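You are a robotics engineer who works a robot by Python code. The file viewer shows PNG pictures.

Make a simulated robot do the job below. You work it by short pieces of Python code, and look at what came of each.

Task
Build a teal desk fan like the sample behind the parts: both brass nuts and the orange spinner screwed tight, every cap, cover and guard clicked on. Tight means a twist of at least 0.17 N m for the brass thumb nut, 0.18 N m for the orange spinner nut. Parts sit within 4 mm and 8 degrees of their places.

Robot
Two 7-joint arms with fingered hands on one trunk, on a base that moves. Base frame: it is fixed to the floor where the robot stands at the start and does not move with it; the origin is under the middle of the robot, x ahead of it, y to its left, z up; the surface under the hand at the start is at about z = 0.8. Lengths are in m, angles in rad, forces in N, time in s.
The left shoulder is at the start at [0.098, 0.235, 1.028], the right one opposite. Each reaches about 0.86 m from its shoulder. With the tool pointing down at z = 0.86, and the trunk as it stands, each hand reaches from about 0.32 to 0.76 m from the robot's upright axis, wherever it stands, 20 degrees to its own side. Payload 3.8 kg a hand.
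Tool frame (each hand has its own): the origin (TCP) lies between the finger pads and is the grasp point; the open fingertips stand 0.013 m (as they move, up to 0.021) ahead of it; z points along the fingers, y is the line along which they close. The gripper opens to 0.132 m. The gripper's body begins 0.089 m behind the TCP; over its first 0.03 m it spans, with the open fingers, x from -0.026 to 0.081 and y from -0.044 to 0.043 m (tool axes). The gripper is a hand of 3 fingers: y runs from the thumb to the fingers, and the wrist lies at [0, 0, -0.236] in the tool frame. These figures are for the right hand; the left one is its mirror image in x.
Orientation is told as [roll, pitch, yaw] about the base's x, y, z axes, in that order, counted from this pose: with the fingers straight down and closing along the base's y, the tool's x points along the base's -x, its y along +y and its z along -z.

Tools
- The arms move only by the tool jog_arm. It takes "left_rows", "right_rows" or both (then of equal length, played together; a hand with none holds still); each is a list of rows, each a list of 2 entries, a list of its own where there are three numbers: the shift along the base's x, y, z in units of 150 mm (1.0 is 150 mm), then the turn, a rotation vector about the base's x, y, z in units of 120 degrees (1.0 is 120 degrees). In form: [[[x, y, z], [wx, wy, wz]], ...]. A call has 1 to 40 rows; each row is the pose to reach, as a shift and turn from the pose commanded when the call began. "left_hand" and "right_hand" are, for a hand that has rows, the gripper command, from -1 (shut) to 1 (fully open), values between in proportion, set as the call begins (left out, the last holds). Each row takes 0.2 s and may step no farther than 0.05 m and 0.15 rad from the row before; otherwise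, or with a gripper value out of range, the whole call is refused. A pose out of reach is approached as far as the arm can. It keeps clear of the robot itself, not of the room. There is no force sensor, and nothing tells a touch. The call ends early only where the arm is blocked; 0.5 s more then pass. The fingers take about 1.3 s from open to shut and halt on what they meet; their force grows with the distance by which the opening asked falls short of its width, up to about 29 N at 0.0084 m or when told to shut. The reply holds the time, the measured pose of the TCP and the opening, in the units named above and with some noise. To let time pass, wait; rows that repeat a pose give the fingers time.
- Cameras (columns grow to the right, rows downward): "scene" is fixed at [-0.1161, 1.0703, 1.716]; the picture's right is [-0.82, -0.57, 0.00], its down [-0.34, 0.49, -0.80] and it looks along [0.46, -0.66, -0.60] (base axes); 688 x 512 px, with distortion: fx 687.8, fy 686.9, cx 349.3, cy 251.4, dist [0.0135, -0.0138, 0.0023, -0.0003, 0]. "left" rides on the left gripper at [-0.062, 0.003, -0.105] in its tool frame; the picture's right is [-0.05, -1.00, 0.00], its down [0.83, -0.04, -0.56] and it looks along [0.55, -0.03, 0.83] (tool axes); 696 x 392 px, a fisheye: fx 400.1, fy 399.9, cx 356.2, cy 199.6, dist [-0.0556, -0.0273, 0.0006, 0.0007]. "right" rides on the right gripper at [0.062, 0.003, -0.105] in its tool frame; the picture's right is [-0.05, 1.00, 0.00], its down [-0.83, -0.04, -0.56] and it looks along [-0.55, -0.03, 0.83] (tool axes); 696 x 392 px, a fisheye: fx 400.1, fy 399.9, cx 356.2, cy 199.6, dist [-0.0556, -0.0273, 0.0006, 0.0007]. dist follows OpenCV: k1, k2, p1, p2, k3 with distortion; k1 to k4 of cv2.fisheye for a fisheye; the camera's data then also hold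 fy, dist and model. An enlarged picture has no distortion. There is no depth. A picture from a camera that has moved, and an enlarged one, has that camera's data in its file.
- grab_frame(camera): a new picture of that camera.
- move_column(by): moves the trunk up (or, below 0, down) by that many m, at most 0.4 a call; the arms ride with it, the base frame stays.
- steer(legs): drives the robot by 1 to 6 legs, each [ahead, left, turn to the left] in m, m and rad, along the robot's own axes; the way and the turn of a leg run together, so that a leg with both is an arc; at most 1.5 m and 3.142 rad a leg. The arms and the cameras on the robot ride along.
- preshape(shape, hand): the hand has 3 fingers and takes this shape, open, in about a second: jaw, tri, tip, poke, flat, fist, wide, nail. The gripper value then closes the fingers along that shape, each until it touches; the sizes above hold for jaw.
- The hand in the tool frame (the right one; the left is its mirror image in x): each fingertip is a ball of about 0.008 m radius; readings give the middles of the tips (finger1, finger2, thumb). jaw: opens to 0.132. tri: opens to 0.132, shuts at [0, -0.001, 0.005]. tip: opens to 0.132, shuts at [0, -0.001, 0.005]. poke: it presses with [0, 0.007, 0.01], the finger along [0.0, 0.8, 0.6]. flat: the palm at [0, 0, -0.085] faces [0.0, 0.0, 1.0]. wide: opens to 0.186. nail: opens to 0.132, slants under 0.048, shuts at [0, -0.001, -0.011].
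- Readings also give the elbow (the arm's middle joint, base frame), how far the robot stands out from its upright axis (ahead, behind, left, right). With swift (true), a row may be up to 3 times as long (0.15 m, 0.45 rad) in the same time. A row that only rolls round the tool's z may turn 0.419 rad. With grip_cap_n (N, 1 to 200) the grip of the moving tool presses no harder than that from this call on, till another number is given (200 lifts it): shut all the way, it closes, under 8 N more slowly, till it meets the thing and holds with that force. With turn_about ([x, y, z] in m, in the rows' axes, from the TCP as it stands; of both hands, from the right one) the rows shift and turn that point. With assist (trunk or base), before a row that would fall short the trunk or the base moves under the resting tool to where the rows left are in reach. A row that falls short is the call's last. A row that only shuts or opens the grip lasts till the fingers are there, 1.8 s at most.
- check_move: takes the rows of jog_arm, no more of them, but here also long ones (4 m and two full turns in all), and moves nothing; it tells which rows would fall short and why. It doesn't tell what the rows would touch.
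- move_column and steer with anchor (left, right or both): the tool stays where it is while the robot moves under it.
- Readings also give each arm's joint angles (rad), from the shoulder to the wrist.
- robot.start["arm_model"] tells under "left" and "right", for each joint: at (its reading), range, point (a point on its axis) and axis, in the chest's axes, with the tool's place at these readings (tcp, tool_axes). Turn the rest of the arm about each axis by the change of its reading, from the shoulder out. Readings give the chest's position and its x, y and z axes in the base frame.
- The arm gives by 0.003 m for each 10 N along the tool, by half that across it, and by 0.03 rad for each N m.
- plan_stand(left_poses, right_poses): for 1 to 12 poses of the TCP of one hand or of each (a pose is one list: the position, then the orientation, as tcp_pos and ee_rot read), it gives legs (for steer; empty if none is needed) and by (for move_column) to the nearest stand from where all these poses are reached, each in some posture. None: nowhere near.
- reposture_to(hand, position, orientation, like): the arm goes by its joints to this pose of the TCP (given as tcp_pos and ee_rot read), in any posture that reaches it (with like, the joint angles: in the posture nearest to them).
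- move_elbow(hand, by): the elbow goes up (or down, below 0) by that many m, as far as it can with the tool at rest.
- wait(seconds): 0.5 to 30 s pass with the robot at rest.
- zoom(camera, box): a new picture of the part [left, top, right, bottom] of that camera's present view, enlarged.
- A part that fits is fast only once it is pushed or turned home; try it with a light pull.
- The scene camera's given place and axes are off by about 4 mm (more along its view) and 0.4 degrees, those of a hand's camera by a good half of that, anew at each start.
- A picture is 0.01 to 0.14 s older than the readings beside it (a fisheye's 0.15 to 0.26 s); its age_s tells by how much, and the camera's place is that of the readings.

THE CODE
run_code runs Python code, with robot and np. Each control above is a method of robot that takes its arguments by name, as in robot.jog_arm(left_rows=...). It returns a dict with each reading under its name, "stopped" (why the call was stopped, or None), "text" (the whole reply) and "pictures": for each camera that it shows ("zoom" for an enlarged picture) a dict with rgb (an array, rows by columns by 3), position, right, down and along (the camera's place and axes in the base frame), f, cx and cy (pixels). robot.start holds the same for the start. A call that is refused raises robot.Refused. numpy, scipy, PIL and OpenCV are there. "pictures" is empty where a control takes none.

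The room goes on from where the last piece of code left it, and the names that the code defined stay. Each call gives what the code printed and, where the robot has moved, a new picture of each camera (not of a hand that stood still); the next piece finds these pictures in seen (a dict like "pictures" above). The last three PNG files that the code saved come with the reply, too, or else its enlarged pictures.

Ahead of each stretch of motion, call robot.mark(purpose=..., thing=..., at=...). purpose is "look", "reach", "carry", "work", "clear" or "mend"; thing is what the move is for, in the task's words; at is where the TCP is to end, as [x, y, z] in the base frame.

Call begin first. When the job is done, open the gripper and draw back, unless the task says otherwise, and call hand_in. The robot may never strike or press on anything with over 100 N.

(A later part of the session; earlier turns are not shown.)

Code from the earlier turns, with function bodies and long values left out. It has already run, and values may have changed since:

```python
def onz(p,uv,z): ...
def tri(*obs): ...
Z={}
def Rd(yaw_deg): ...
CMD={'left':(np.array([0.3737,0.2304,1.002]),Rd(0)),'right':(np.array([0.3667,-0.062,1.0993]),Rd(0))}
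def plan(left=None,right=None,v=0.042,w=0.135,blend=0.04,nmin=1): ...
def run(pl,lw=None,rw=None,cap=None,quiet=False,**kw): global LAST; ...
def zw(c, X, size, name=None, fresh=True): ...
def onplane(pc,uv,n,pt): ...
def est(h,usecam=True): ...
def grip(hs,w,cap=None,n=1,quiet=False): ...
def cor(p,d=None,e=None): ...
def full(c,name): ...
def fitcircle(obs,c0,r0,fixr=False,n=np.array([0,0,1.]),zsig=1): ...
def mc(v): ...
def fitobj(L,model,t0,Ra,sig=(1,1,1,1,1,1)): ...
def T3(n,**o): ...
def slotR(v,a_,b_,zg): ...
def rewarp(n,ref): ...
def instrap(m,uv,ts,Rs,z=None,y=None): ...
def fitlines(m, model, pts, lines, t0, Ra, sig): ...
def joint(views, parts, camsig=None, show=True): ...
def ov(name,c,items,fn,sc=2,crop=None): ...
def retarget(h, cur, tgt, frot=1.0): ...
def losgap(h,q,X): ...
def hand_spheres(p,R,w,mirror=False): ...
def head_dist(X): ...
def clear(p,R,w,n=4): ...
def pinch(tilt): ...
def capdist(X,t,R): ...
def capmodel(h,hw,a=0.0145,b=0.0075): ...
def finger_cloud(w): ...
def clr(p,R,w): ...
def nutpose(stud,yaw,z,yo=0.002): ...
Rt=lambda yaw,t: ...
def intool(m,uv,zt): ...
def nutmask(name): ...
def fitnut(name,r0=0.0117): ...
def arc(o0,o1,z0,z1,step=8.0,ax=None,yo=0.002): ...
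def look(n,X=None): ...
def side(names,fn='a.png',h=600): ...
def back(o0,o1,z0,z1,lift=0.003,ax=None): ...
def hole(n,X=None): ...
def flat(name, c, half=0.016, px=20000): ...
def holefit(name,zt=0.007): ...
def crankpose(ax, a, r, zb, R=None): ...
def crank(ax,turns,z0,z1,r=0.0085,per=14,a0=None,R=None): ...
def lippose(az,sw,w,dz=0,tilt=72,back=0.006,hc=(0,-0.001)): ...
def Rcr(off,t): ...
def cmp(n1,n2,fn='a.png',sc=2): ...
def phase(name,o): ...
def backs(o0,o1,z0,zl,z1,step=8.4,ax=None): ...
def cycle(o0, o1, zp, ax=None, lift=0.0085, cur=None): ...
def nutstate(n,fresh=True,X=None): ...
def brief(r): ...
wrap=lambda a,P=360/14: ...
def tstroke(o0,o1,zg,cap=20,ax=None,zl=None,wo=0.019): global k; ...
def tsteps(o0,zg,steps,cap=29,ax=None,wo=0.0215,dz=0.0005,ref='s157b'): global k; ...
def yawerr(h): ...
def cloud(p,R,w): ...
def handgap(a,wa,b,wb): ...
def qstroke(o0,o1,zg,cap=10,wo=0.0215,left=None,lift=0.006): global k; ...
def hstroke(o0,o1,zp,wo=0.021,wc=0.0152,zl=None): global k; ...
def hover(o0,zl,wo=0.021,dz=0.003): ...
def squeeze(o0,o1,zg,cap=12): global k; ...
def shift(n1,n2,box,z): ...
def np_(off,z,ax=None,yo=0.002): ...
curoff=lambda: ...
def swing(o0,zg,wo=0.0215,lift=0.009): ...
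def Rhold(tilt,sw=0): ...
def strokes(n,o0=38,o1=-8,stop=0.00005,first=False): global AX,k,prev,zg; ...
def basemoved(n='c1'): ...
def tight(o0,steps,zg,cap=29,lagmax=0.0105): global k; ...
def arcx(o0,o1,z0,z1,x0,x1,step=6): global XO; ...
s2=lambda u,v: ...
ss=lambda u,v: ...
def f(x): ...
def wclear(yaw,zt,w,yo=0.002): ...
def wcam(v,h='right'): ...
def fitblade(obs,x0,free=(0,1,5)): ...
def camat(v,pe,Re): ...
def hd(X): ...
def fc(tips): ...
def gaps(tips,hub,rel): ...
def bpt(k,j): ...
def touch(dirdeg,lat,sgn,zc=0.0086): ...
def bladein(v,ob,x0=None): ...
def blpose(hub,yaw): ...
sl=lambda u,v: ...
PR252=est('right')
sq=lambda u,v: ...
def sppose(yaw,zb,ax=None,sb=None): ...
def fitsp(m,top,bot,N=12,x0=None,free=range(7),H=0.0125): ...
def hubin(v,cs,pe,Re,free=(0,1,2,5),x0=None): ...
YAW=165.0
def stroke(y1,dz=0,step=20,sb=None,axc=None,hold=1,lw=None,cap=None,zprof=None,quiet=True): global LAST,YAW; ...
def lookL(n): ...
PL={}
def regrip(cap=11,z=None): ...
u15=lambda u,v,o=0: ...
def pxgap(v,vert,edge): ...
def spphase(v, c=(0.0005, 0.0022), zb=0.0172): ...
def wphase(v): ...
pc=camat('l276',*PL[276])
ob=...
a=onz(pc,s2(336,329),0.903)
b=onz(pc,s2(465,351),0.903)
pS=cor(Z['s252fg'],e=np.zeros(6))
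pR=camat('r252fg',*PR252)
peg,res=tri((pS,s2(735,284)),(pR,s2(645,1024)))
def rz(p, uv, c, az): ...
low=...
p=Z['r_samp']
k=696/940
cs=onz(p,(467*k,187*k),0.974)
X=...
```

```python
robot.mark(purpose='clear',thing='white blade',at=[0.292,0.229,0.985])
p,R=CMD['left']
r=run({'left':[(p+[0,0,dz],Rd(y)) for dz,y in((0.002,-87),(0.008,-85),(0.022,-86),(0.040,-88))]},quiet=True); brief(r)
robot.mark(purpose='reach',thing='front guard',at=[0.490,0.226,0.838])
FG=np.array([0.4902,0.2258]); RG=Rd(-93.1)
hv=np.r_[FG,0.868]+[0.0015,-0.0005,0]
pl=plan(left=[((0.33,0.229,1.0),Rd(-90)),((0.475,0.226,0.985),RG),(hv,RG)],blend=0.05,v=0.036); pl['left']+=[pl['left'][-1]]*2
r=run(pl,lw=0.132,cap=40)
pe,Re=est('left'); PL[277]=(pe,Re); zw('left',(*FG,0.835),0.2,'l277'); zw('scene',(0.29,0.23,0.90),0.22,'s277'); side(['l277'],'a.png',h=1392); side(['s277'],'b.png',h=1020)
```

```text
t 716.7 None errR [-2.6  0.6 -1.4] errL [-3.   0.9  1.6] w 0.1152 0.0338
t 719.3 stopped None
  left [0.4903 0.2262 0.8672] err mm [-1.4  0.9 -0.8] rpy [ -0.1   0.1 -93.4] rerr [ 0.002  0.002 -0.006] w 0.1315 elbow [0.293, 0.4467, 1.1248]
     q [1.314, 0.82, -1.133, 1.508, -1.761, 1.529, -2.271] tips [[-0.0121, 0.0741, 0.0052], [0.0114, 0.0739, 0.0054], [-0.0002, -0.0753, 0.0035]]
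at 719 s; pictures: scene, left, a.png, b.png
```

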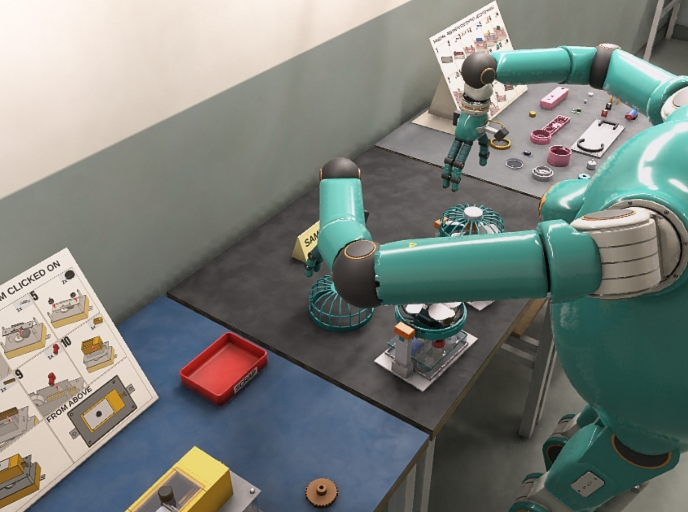

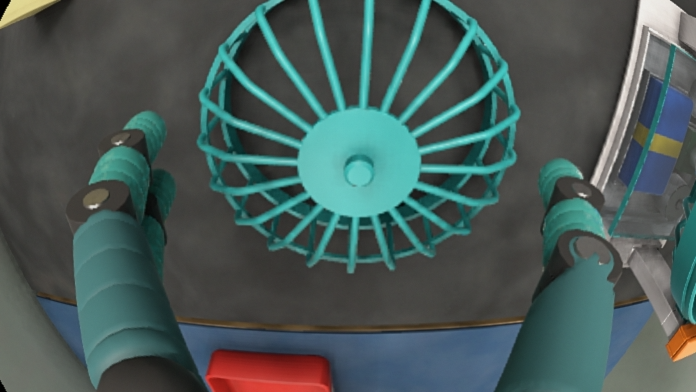

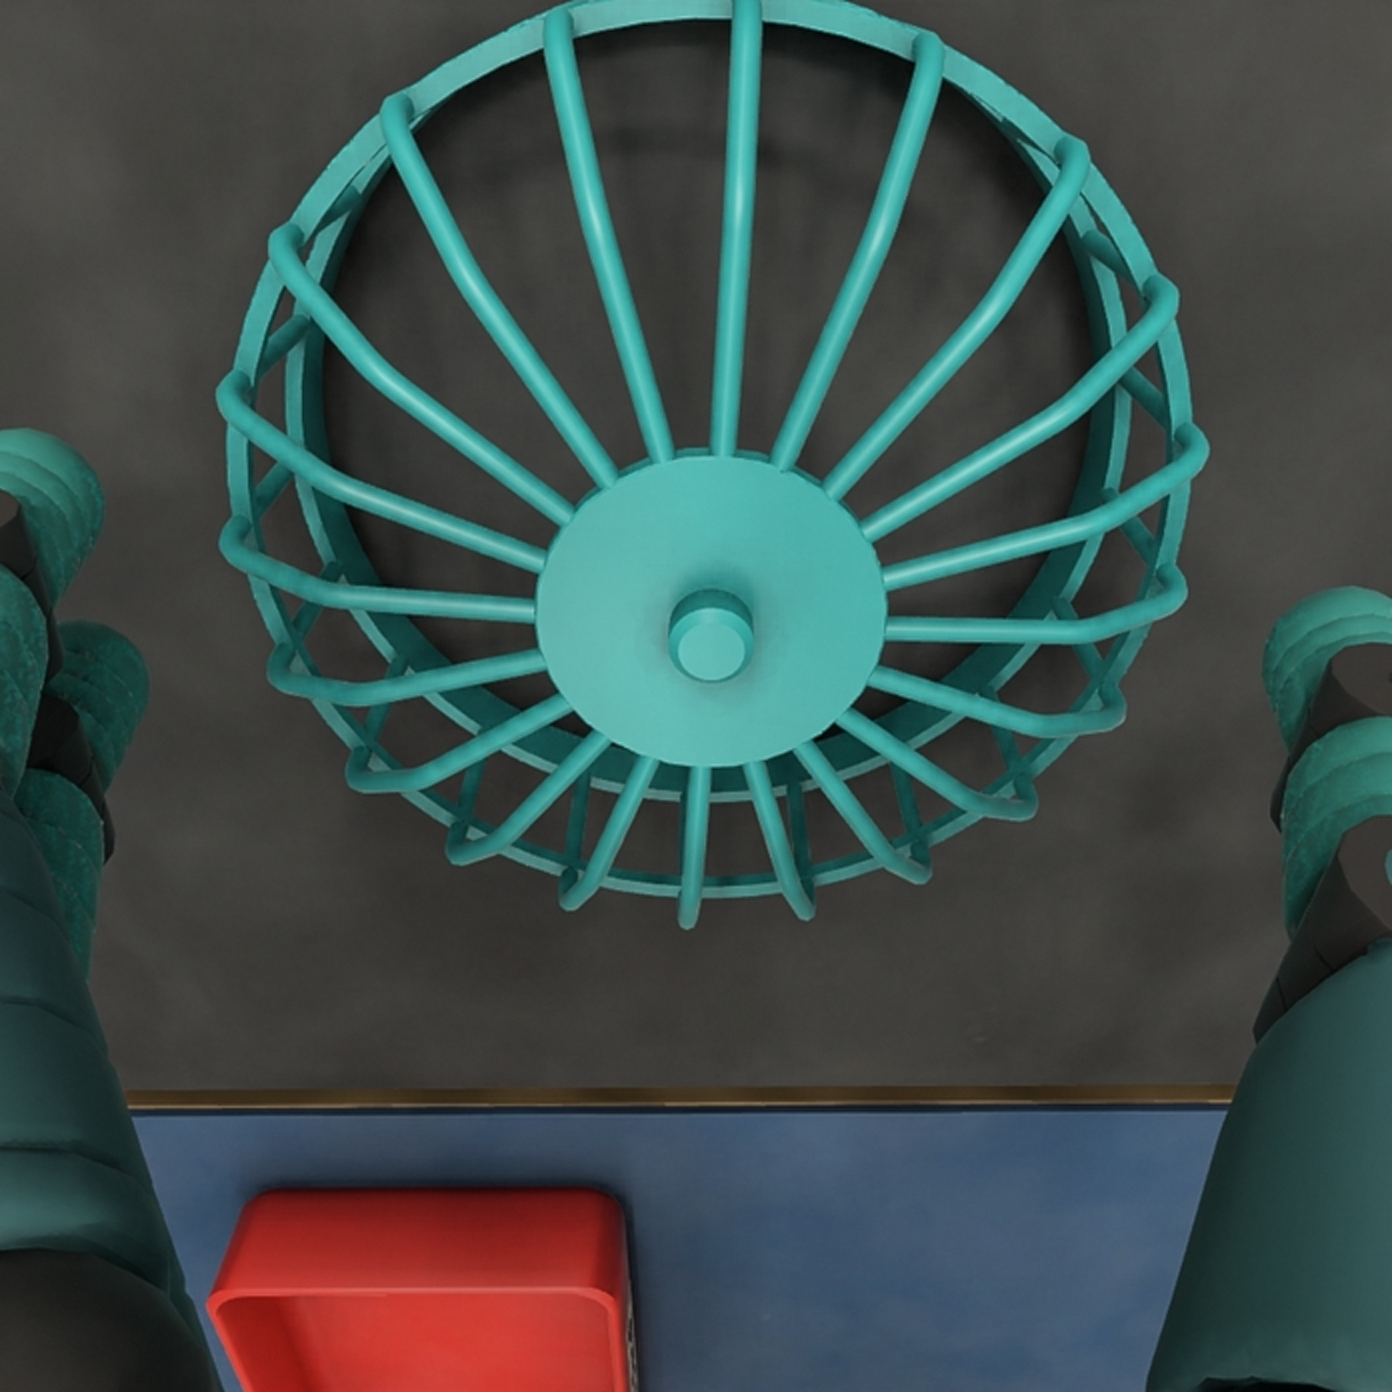

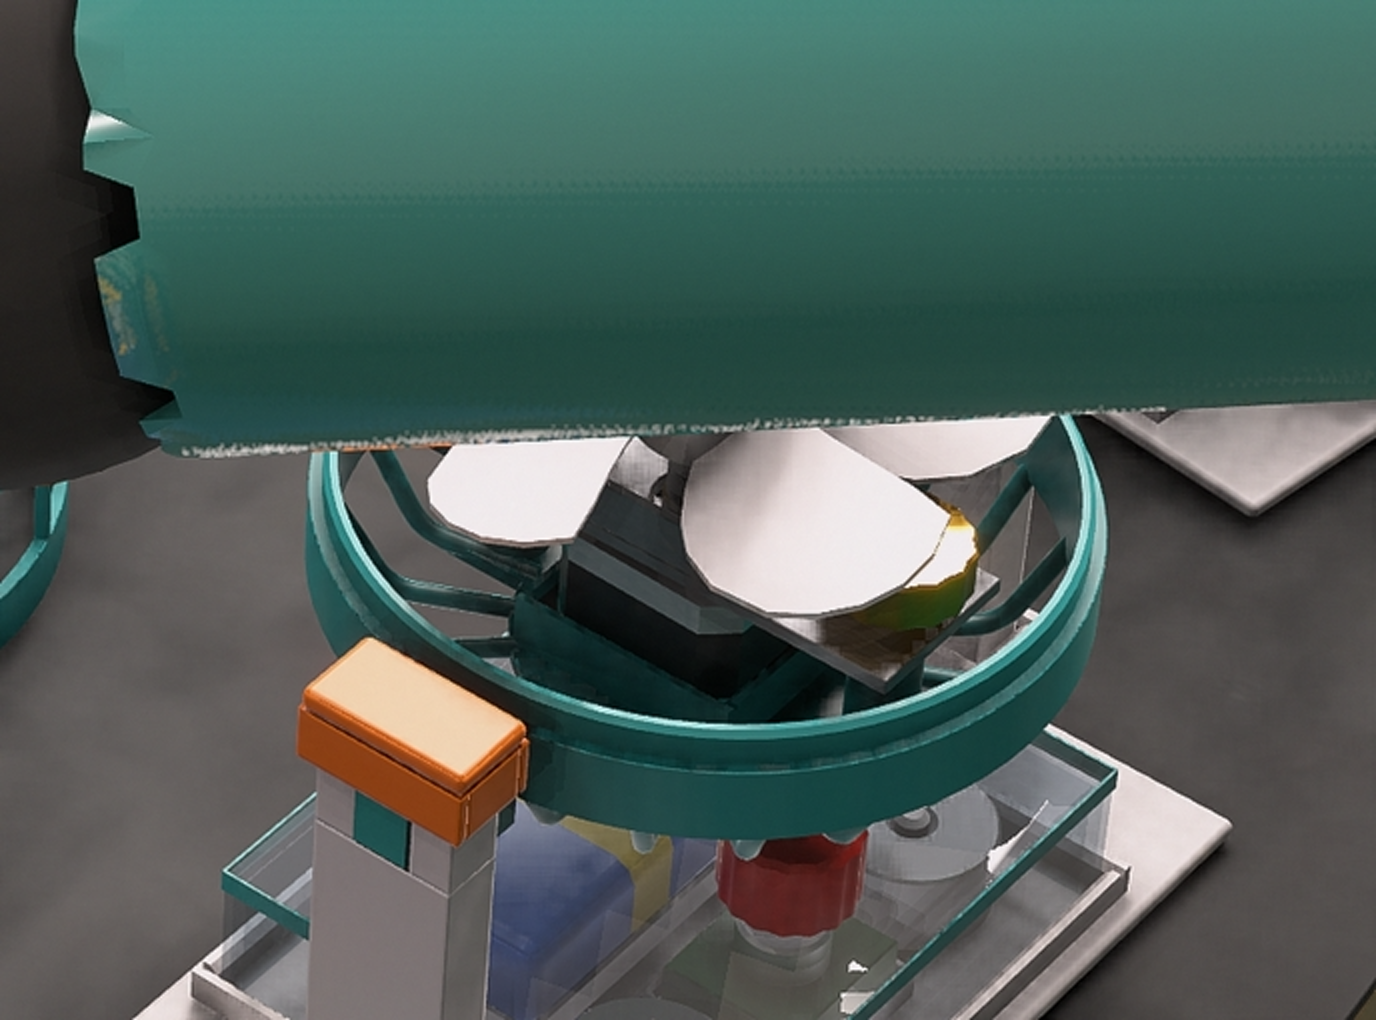

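```python
pc=camat('l277',pe,Re)
hp=[(536,600),(552,540),(600,492),(660,463),(720,456),(785,470),(845,510),(880,565),(886,620),(865,690),(820,735),(770,760),(715,767),(660,760),(600,732),(552,675)]
h=fitcircle([(pc,[s2(*u) for u in hp])],np.array([0.49,0.226,0.8591]),0.0209,zsig=1e-6); print(Re.T@(h[:3]-pe))
mp=[(226,460),(247,310),(335,163),(475,52),(850,4),(1005,85),(1130,225),(1190,380),(1186,520),(1140,655),(1065,760),(975,825),(860,873),(745,897),(630,893),(515,867),(410,807),(315,715),(255,605)]
mm=fitcircle([(pc,[s2(*u) for u in mp])],np.array([0.49,0.226,0.8371]),0.0638,zsig=1e-6); print(Re.T@(mm[:3]-pe))
pg=onz(pc,s2(711,651),0.8651); print(pg,Re.T@(pg-pe))
pS=cor(Z['s277'],e=np.zeros(6))
lip=fitcircle([(pS,[s2(*u) for u in[(338,475),(352,540),(410,615),(540,690),(640,715),(720,720),(820,712),(930,675),(1020,615),(1070,540),(1082,480),(1070,430)]])],np.array([0.292,0.231,0.9088]),0.058,zsig=1e-6)
```

```text
circle [0.489  0.2271 0.8591 0.021 ] base mm [202.1   7.7 859.1] res [0, 1, 0, 0, 0, 0, 0, 0, -1, 1, 0, 1, 0, 0, 0, -1]
[ 0.0016 -0.001   0.0085]
circle [0.4891 0.2279 0.8371 0.0641] base mm [202.2   8.5 837.1] res [-1, 0, -1, -1, 2, 0, -1, 0, 0, 1, 3, 0, -3, -2, -1, 3, 1, 1, 0]
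[ 0.0023 -0.0008  0.0305]
[0.4891 0.2271 0.8651] [ 0.0016 -0.0009  0.0025]
circle [0.293  0.2294 0.9088 0.0596] base mm [  6.3  -1.6 908.8] res [-5, 0, 2, 3, 2, 0, -1, -4, -3, -1, 2, 3]
at 719 s; pictures: none, as the robot has not moved
```

```python
p0=CMD['left'][0]; tg=p0+RG@[0.0019,-0.0006,0]; tg[2]=0.8378
r=run({'left':[(p0+(tg-p0)*np.array([a,a,s]),RG) for a,s in((0.7,0.15),(1,0.45),(1,0.75),(1,0.94),(1,1),(1,1))]})
pe,Re=est('left'); print(pe); zw('left',(*FG,0.825),0.2,'l278'); zw('scene',(*FG,0.83),0.22,'s278'); side(['l278'],'a.png',h=1392); side(['s278'],'b.png',h=1020)
```

```text
t 720.7 stopped None
  left [0.4901 0.2289 0.8392] err mm [-1.1  1.7  1.4] rpy [ -0.1   0.  -93.4] rerr [ 0.     0.002 -0.006] w 0.1315 elbow [0.2878, 0.446, 1.1088]
     q [1.276, 0.805, -1.154, 1.484, -1.794, 1.48, -2.283] tips [[-0.0121, 0.0741, 0.0052], [0.0114, 0.0739, 0.0054], [-0.0002, -0.0753, 0.0035]]
[0.4897 0.2286 0.8399]
at 721 s; pictures: scene, left, a.png, b.png
```

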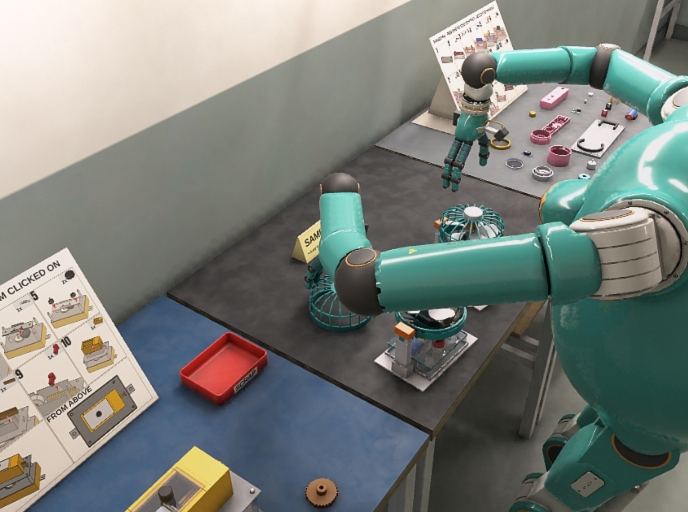

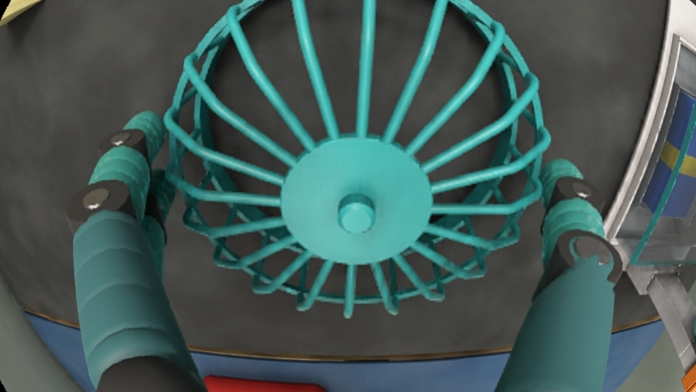

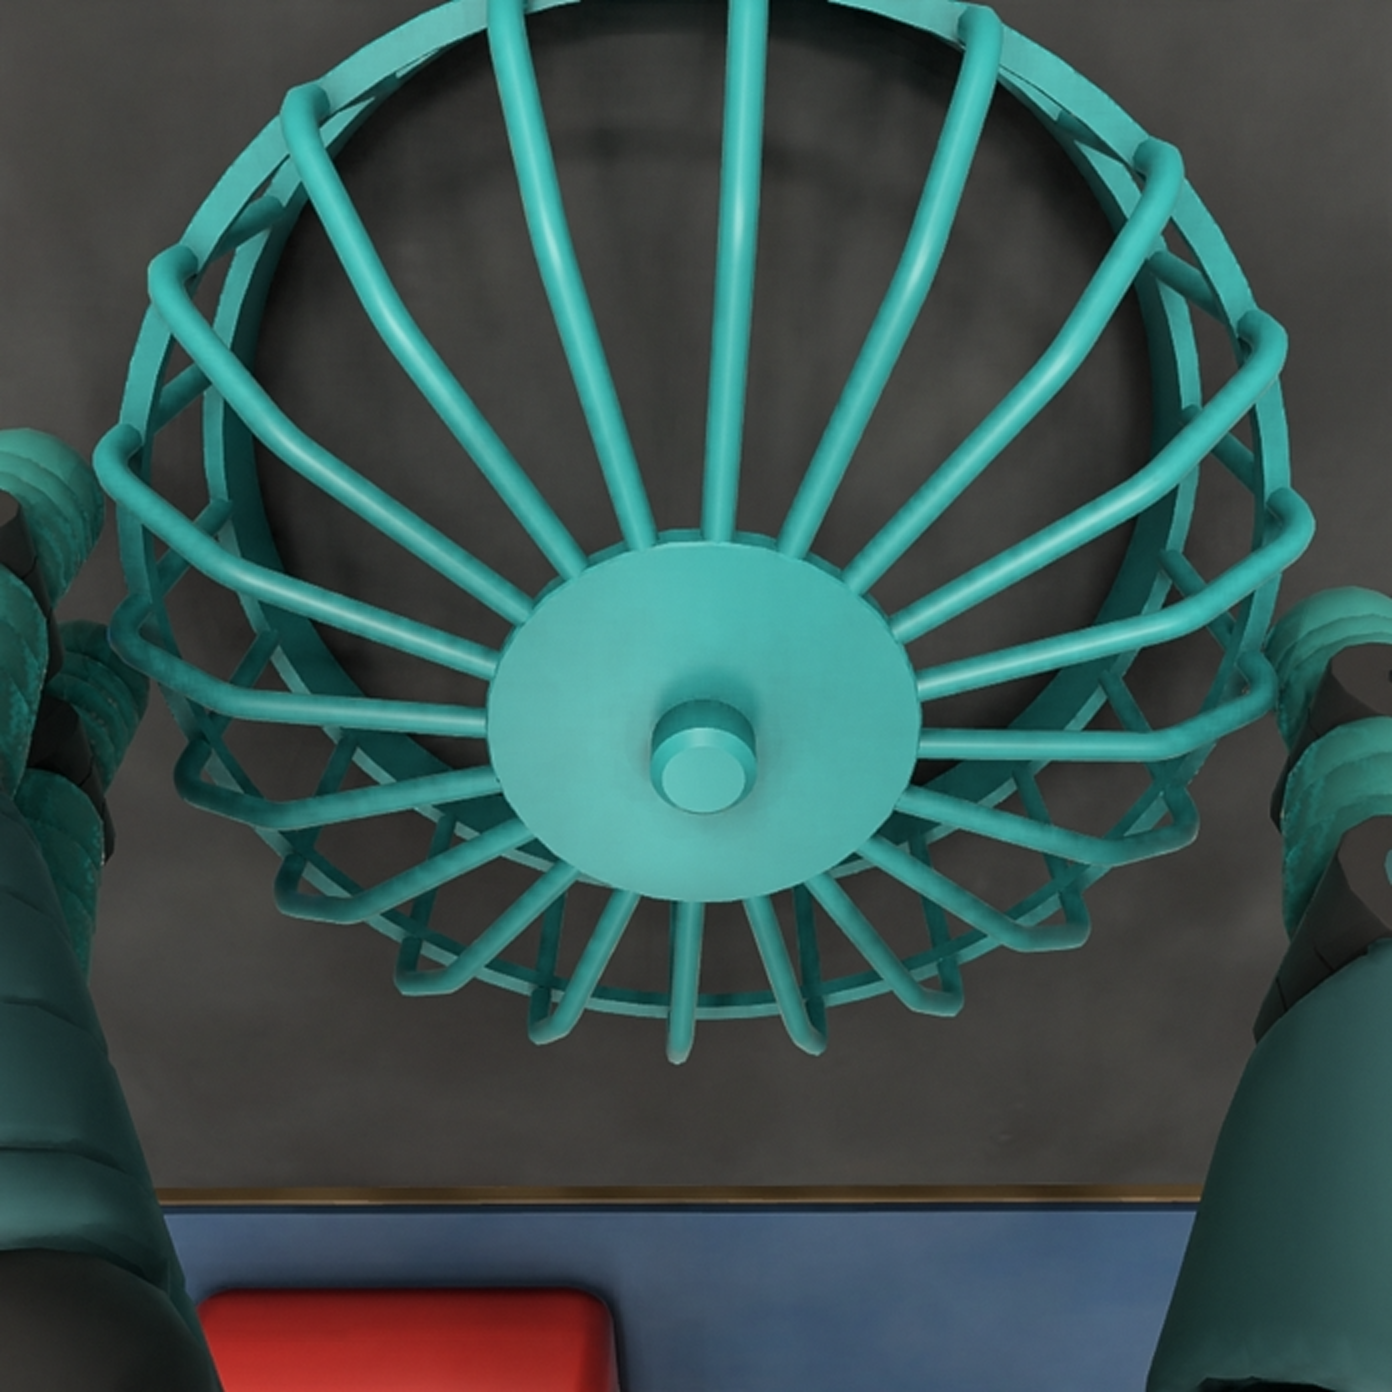

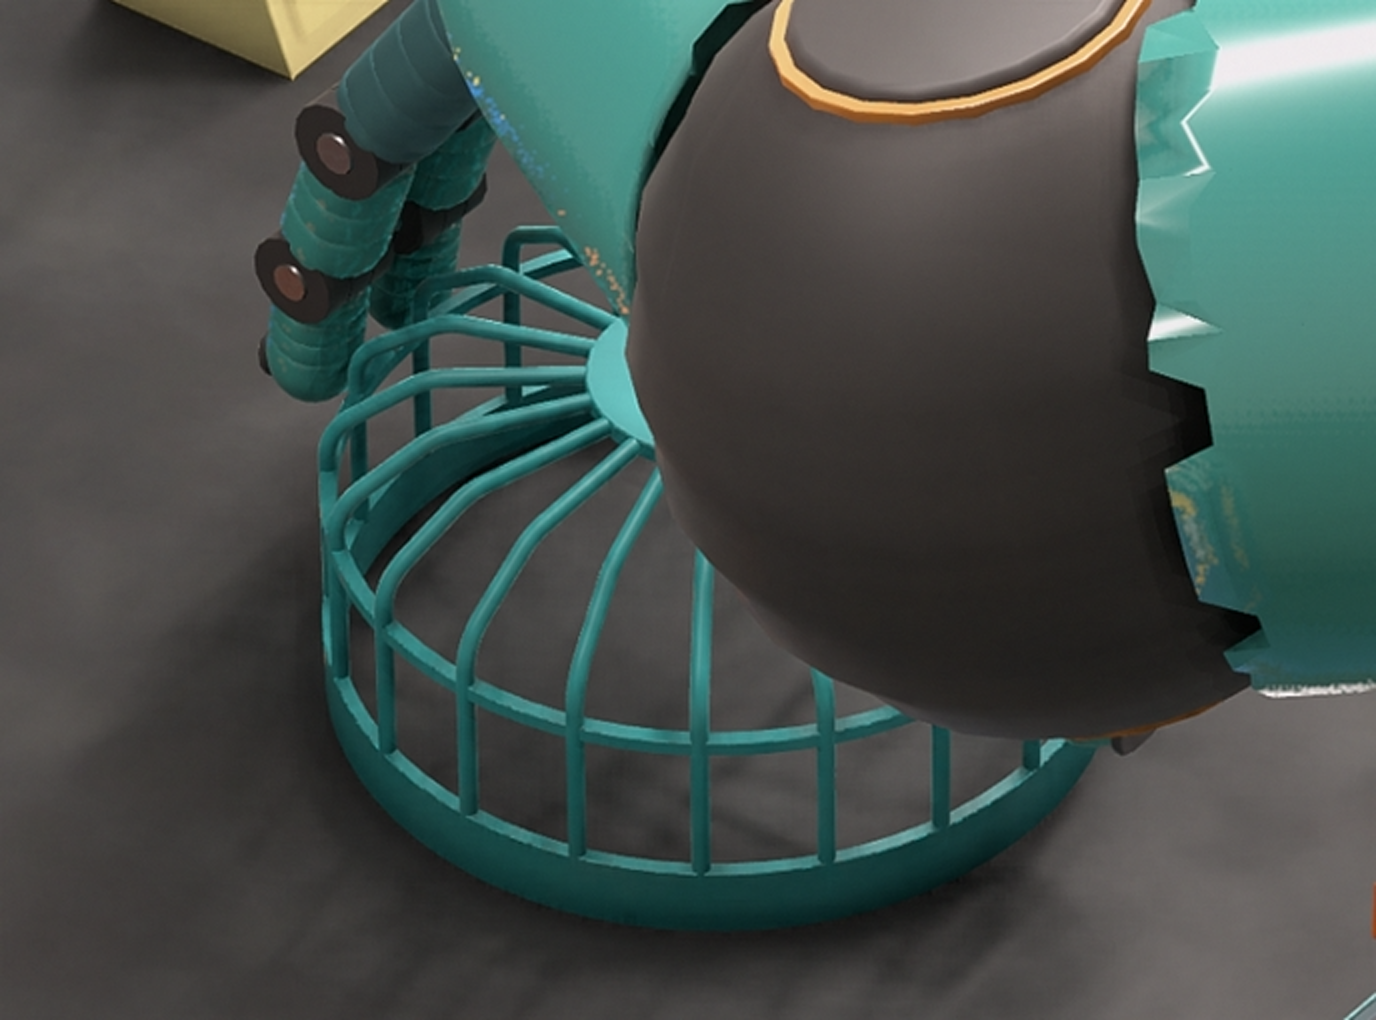

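```python
p0=CMD['left'][0]+[0,0,-0.0025]
r=run({'left':[(p0,RG)]},quiet=True)
r=grip(['left'],0.116,cap=12,n=2); pe,Re=est('left'); print(pe); PL[279]=(pe,Re)
zw('left',(*FG,0.825),0.2,'l279'); zw('scene',(*FG,0.83),0.22,'s279'); side(['l279'],'a.png',h=1392); side(['s279'],'b.png',h=1020)
```

```text
t 722.5 stopped None
  left [0.4893 0.2273 0.8374] err mm [-1.9  0.1  2.1] rpy [ -0.1   0.  -93.4] rerr [ 0.     0.002 -0.006] w 0.1218 elbow [0.2865, 0.4417, 1.1087]
     q [1.274, 0.799, -1.157, 1.477, -1.798, 1.475, -2.285] tips [[-0.0122, 0.0652, 0.0074], [0.0123, 0.0637, 0.0076], [-0.0006, -0.0676, 0.0058]]
[0.4897 0.2275 0.8371]
at 722 s; pictures: scene, left, a.png, b.png
```

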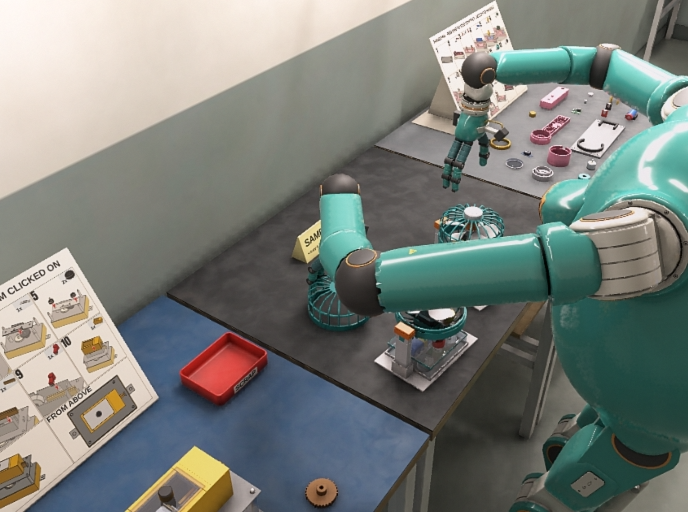

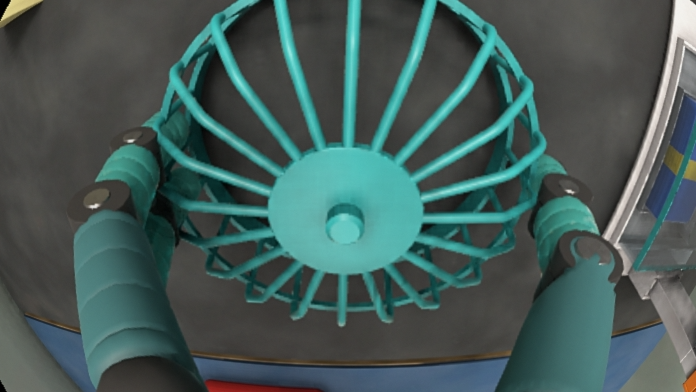

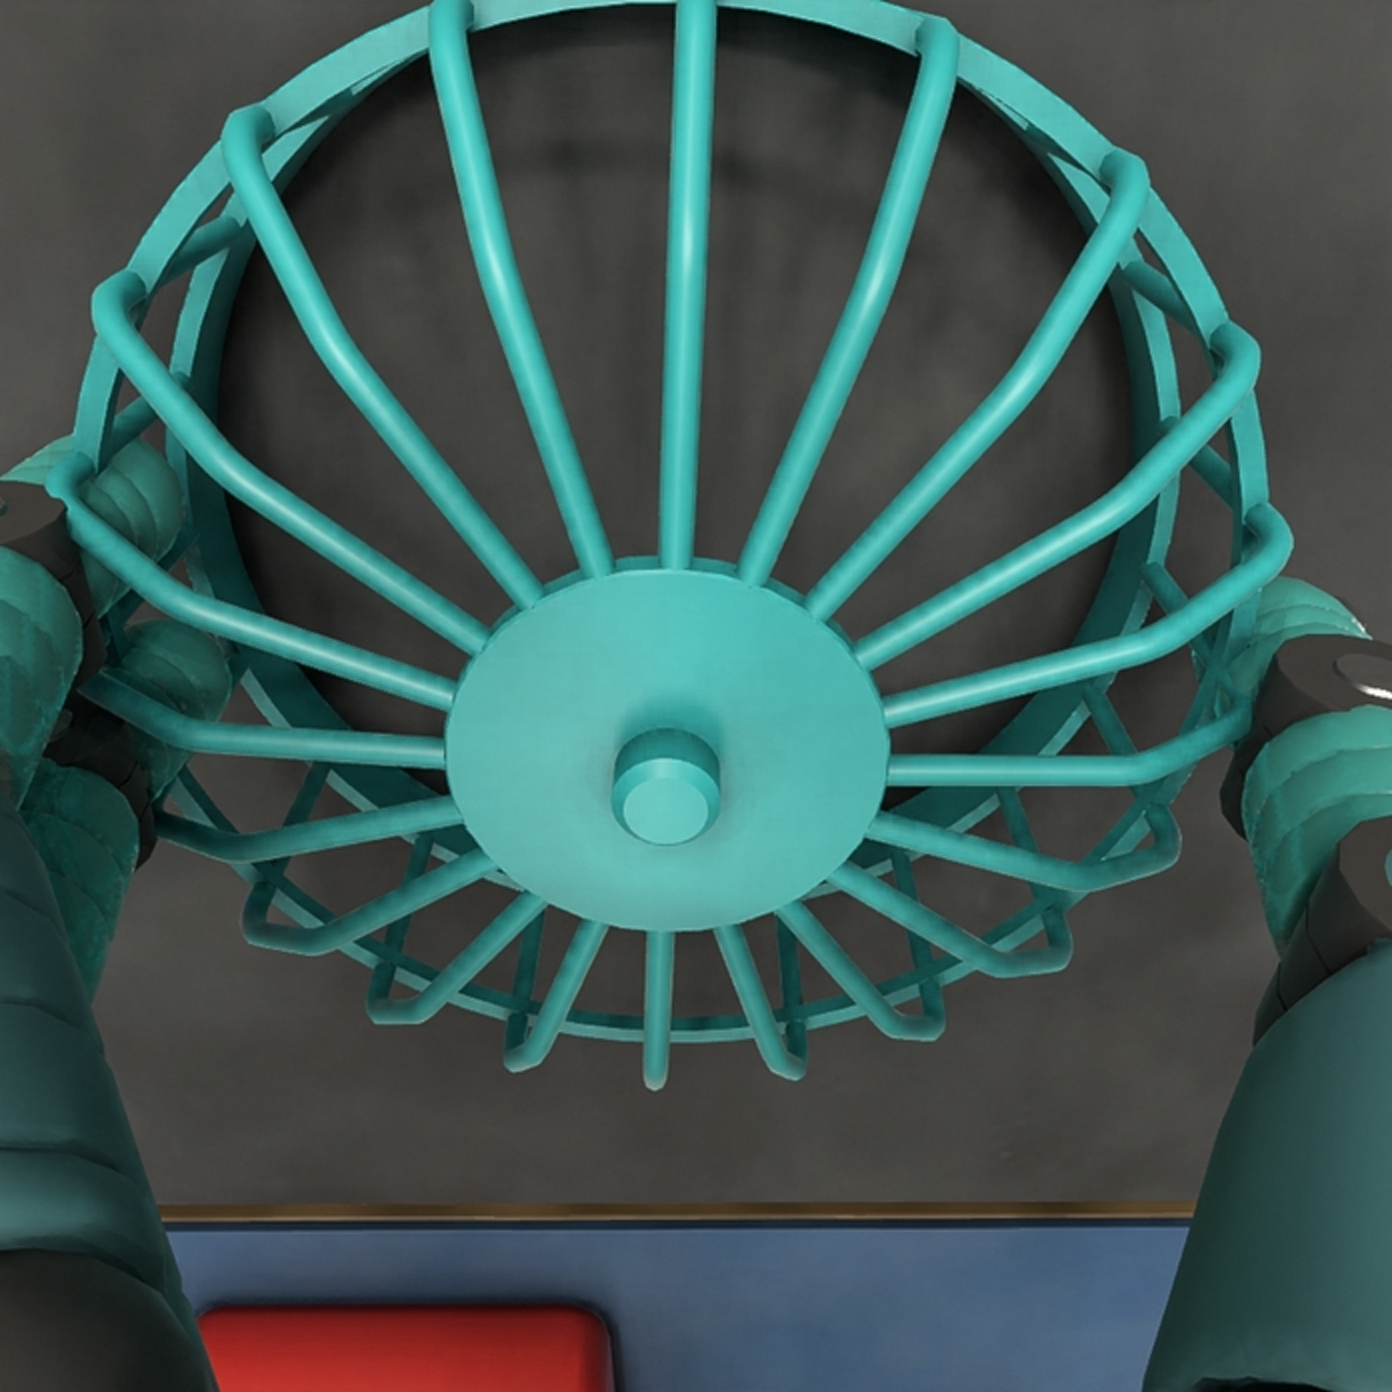

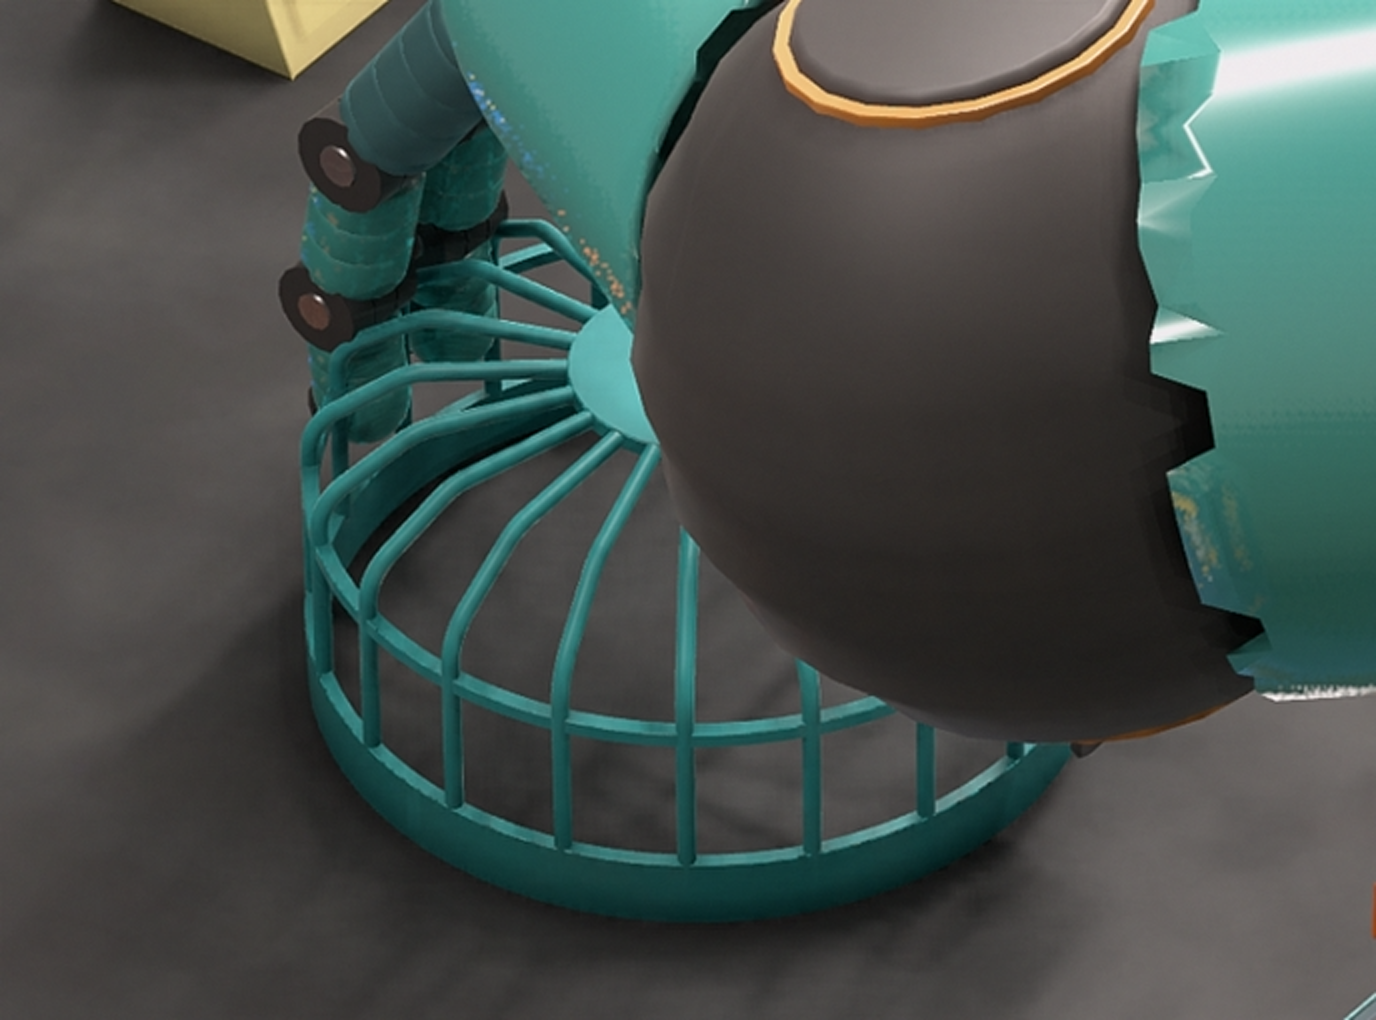

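```python
robot.mark(purpose='carry',thing='front guard',at=[0.29,0.231,0.94])
p0=CMD['left'][0].copy()
r=run({'left':[(p0+[0,0,dz],RG) for dz in(0.002,0.007,0.012,0.014,0.014,0.014)]}); pe,Re=est('left'); print(pe); PL[280]=(pe,Re)
zw('left',(*FG,0.839),0.2,'l280'); zw('scene',(*FG,0.83),0.22,'s280'); side(['l280'],'a.png',h=1392); side(['s280'],'b.png',h=1020)
```

```text
t 723.7 stopped None
  left [0.4894 0.229  0.8507] err mm [-1.8  1.8  1.4] rpy [ -0.1   0.  -93.4] rerr [ 0.     0.002 -0.006] w 0.1213 elbow [0.2893, 0.4498, 1.1185]
     q [1.29, 0.817, -1.147, 1.499, -1.778, 1.497, -2.278] tips [[-0.0122, 0.0652, 0.0074], [0.0123, 0.0637, 0.0076], [-0.0006, -0.0676, 0.0058]]
[0.4894 0.2287 0.8508]
at 724 s; pictures: scene, left, a.png, b.png
```

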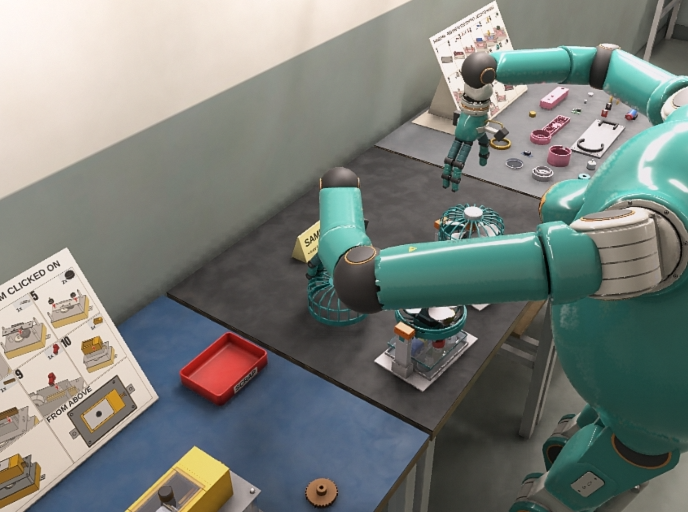

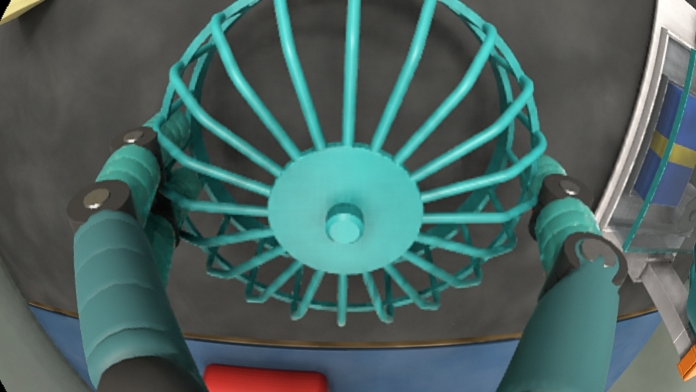

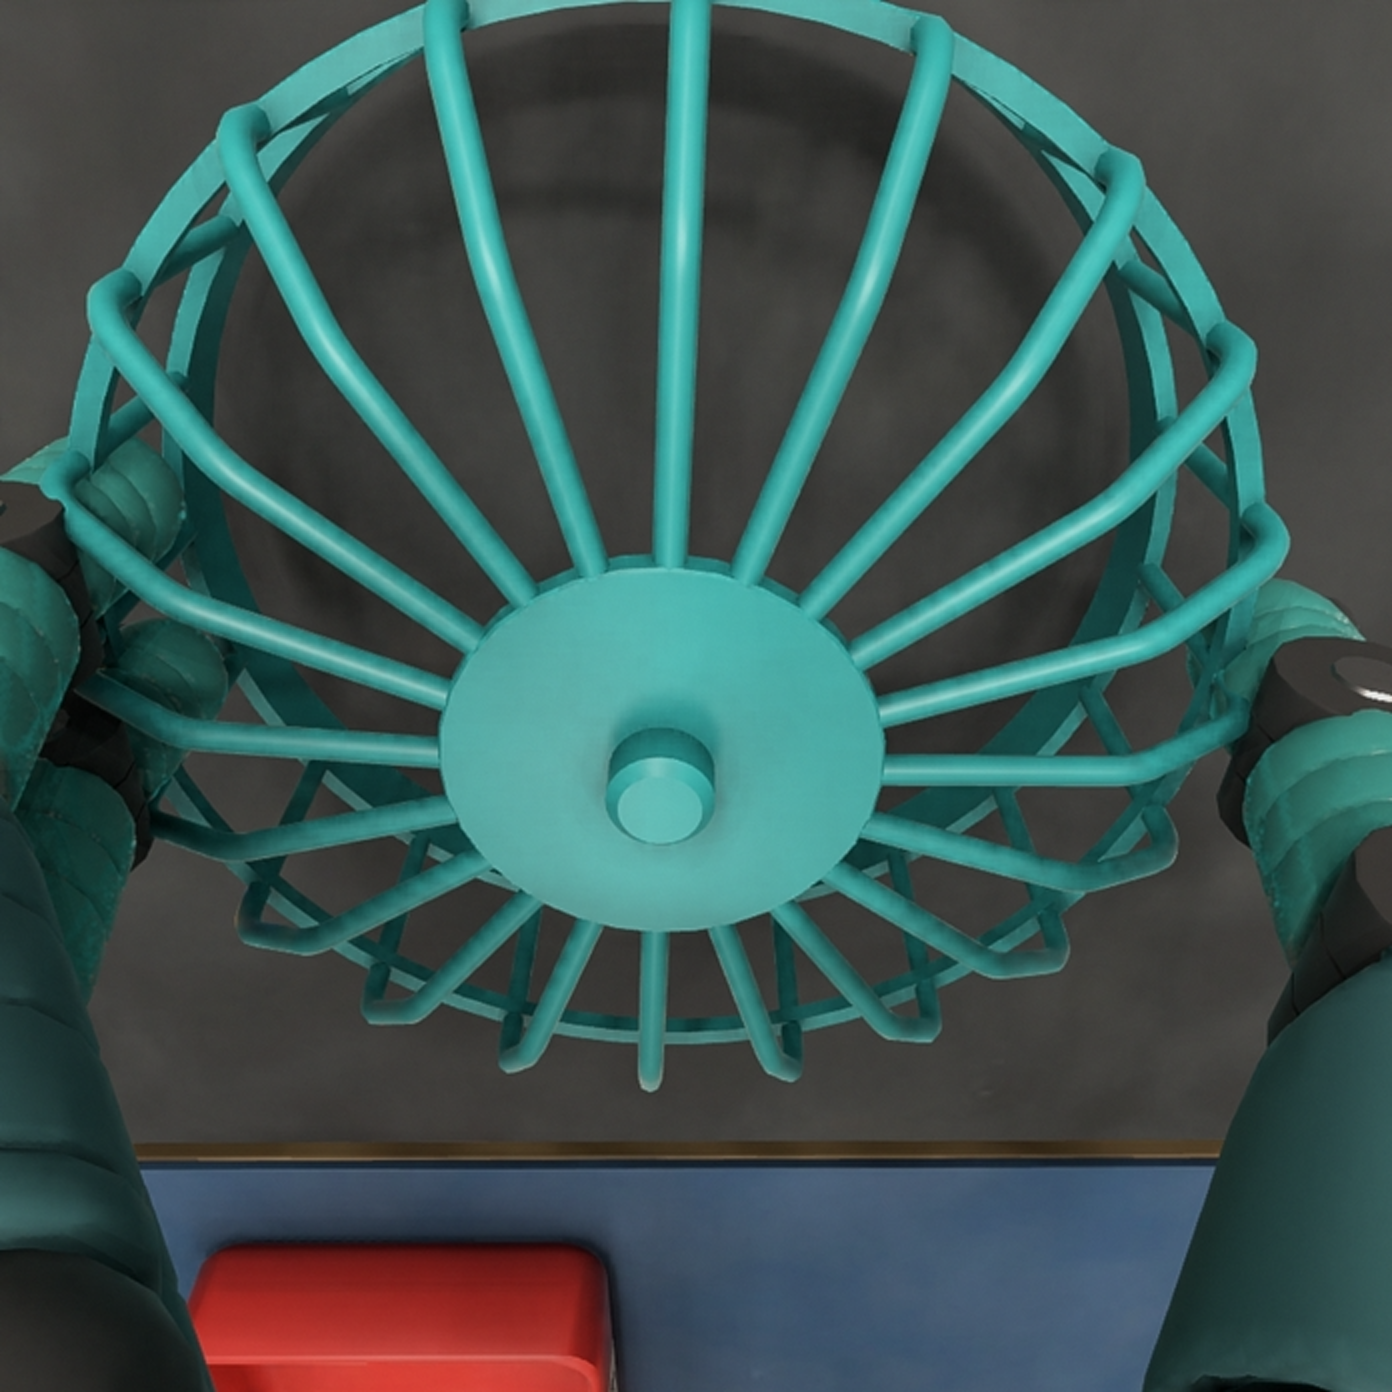

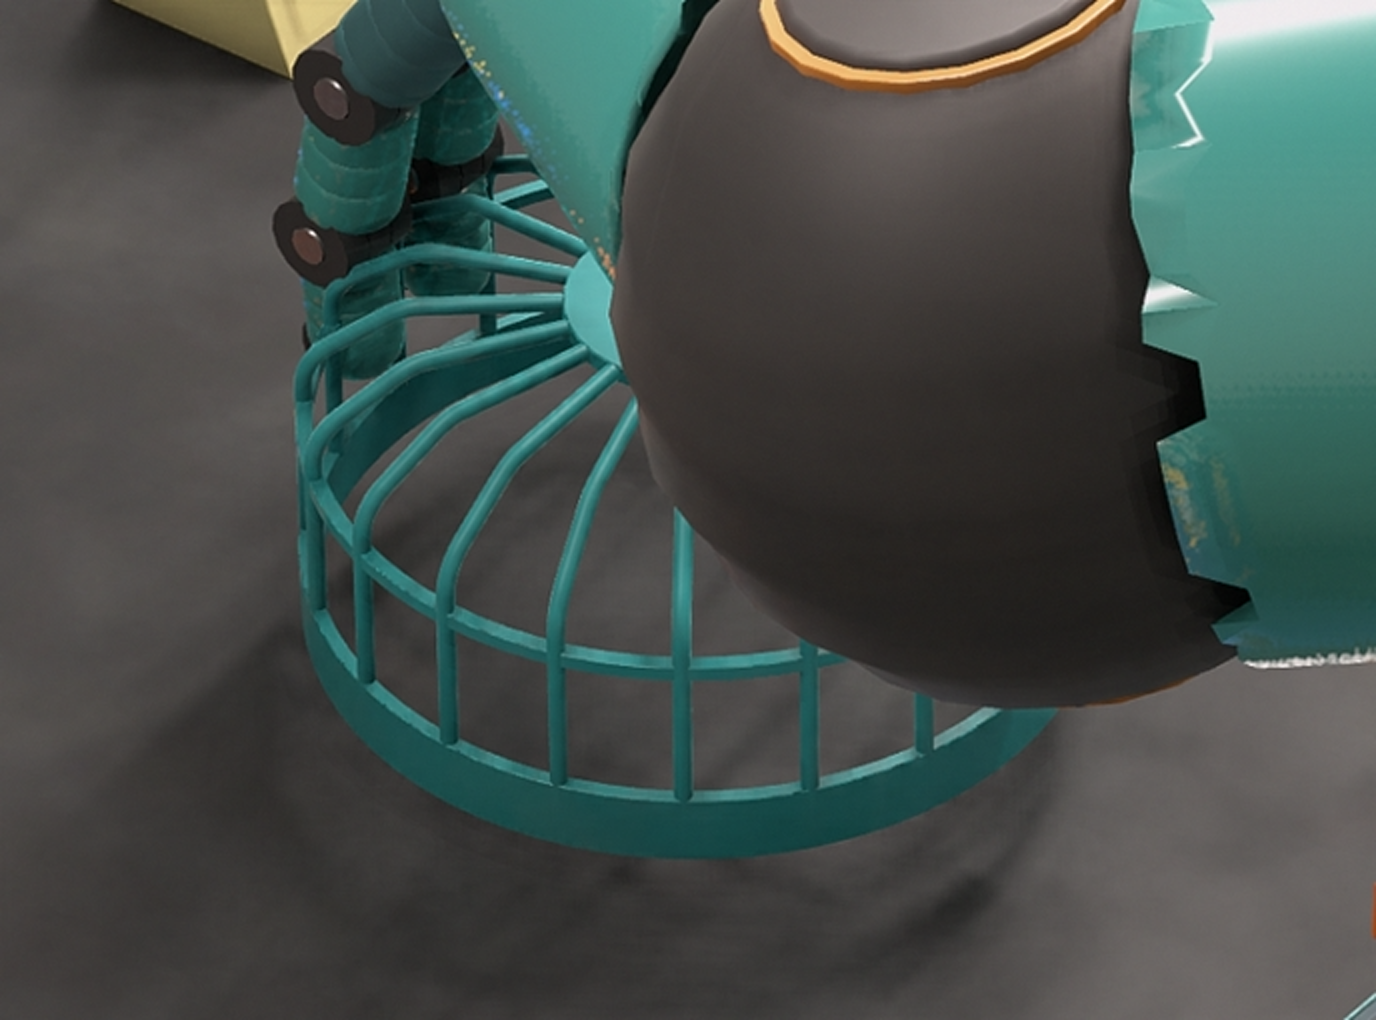

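```python
full('scene',281); full('left',282)
zw('scene',[0.292,0.23,0.91],0.22,283)
side([281,282],'a.png',560)
side([283],'b.png',900)
```

```text
at 724 s; pictures: a.png, b.png
```

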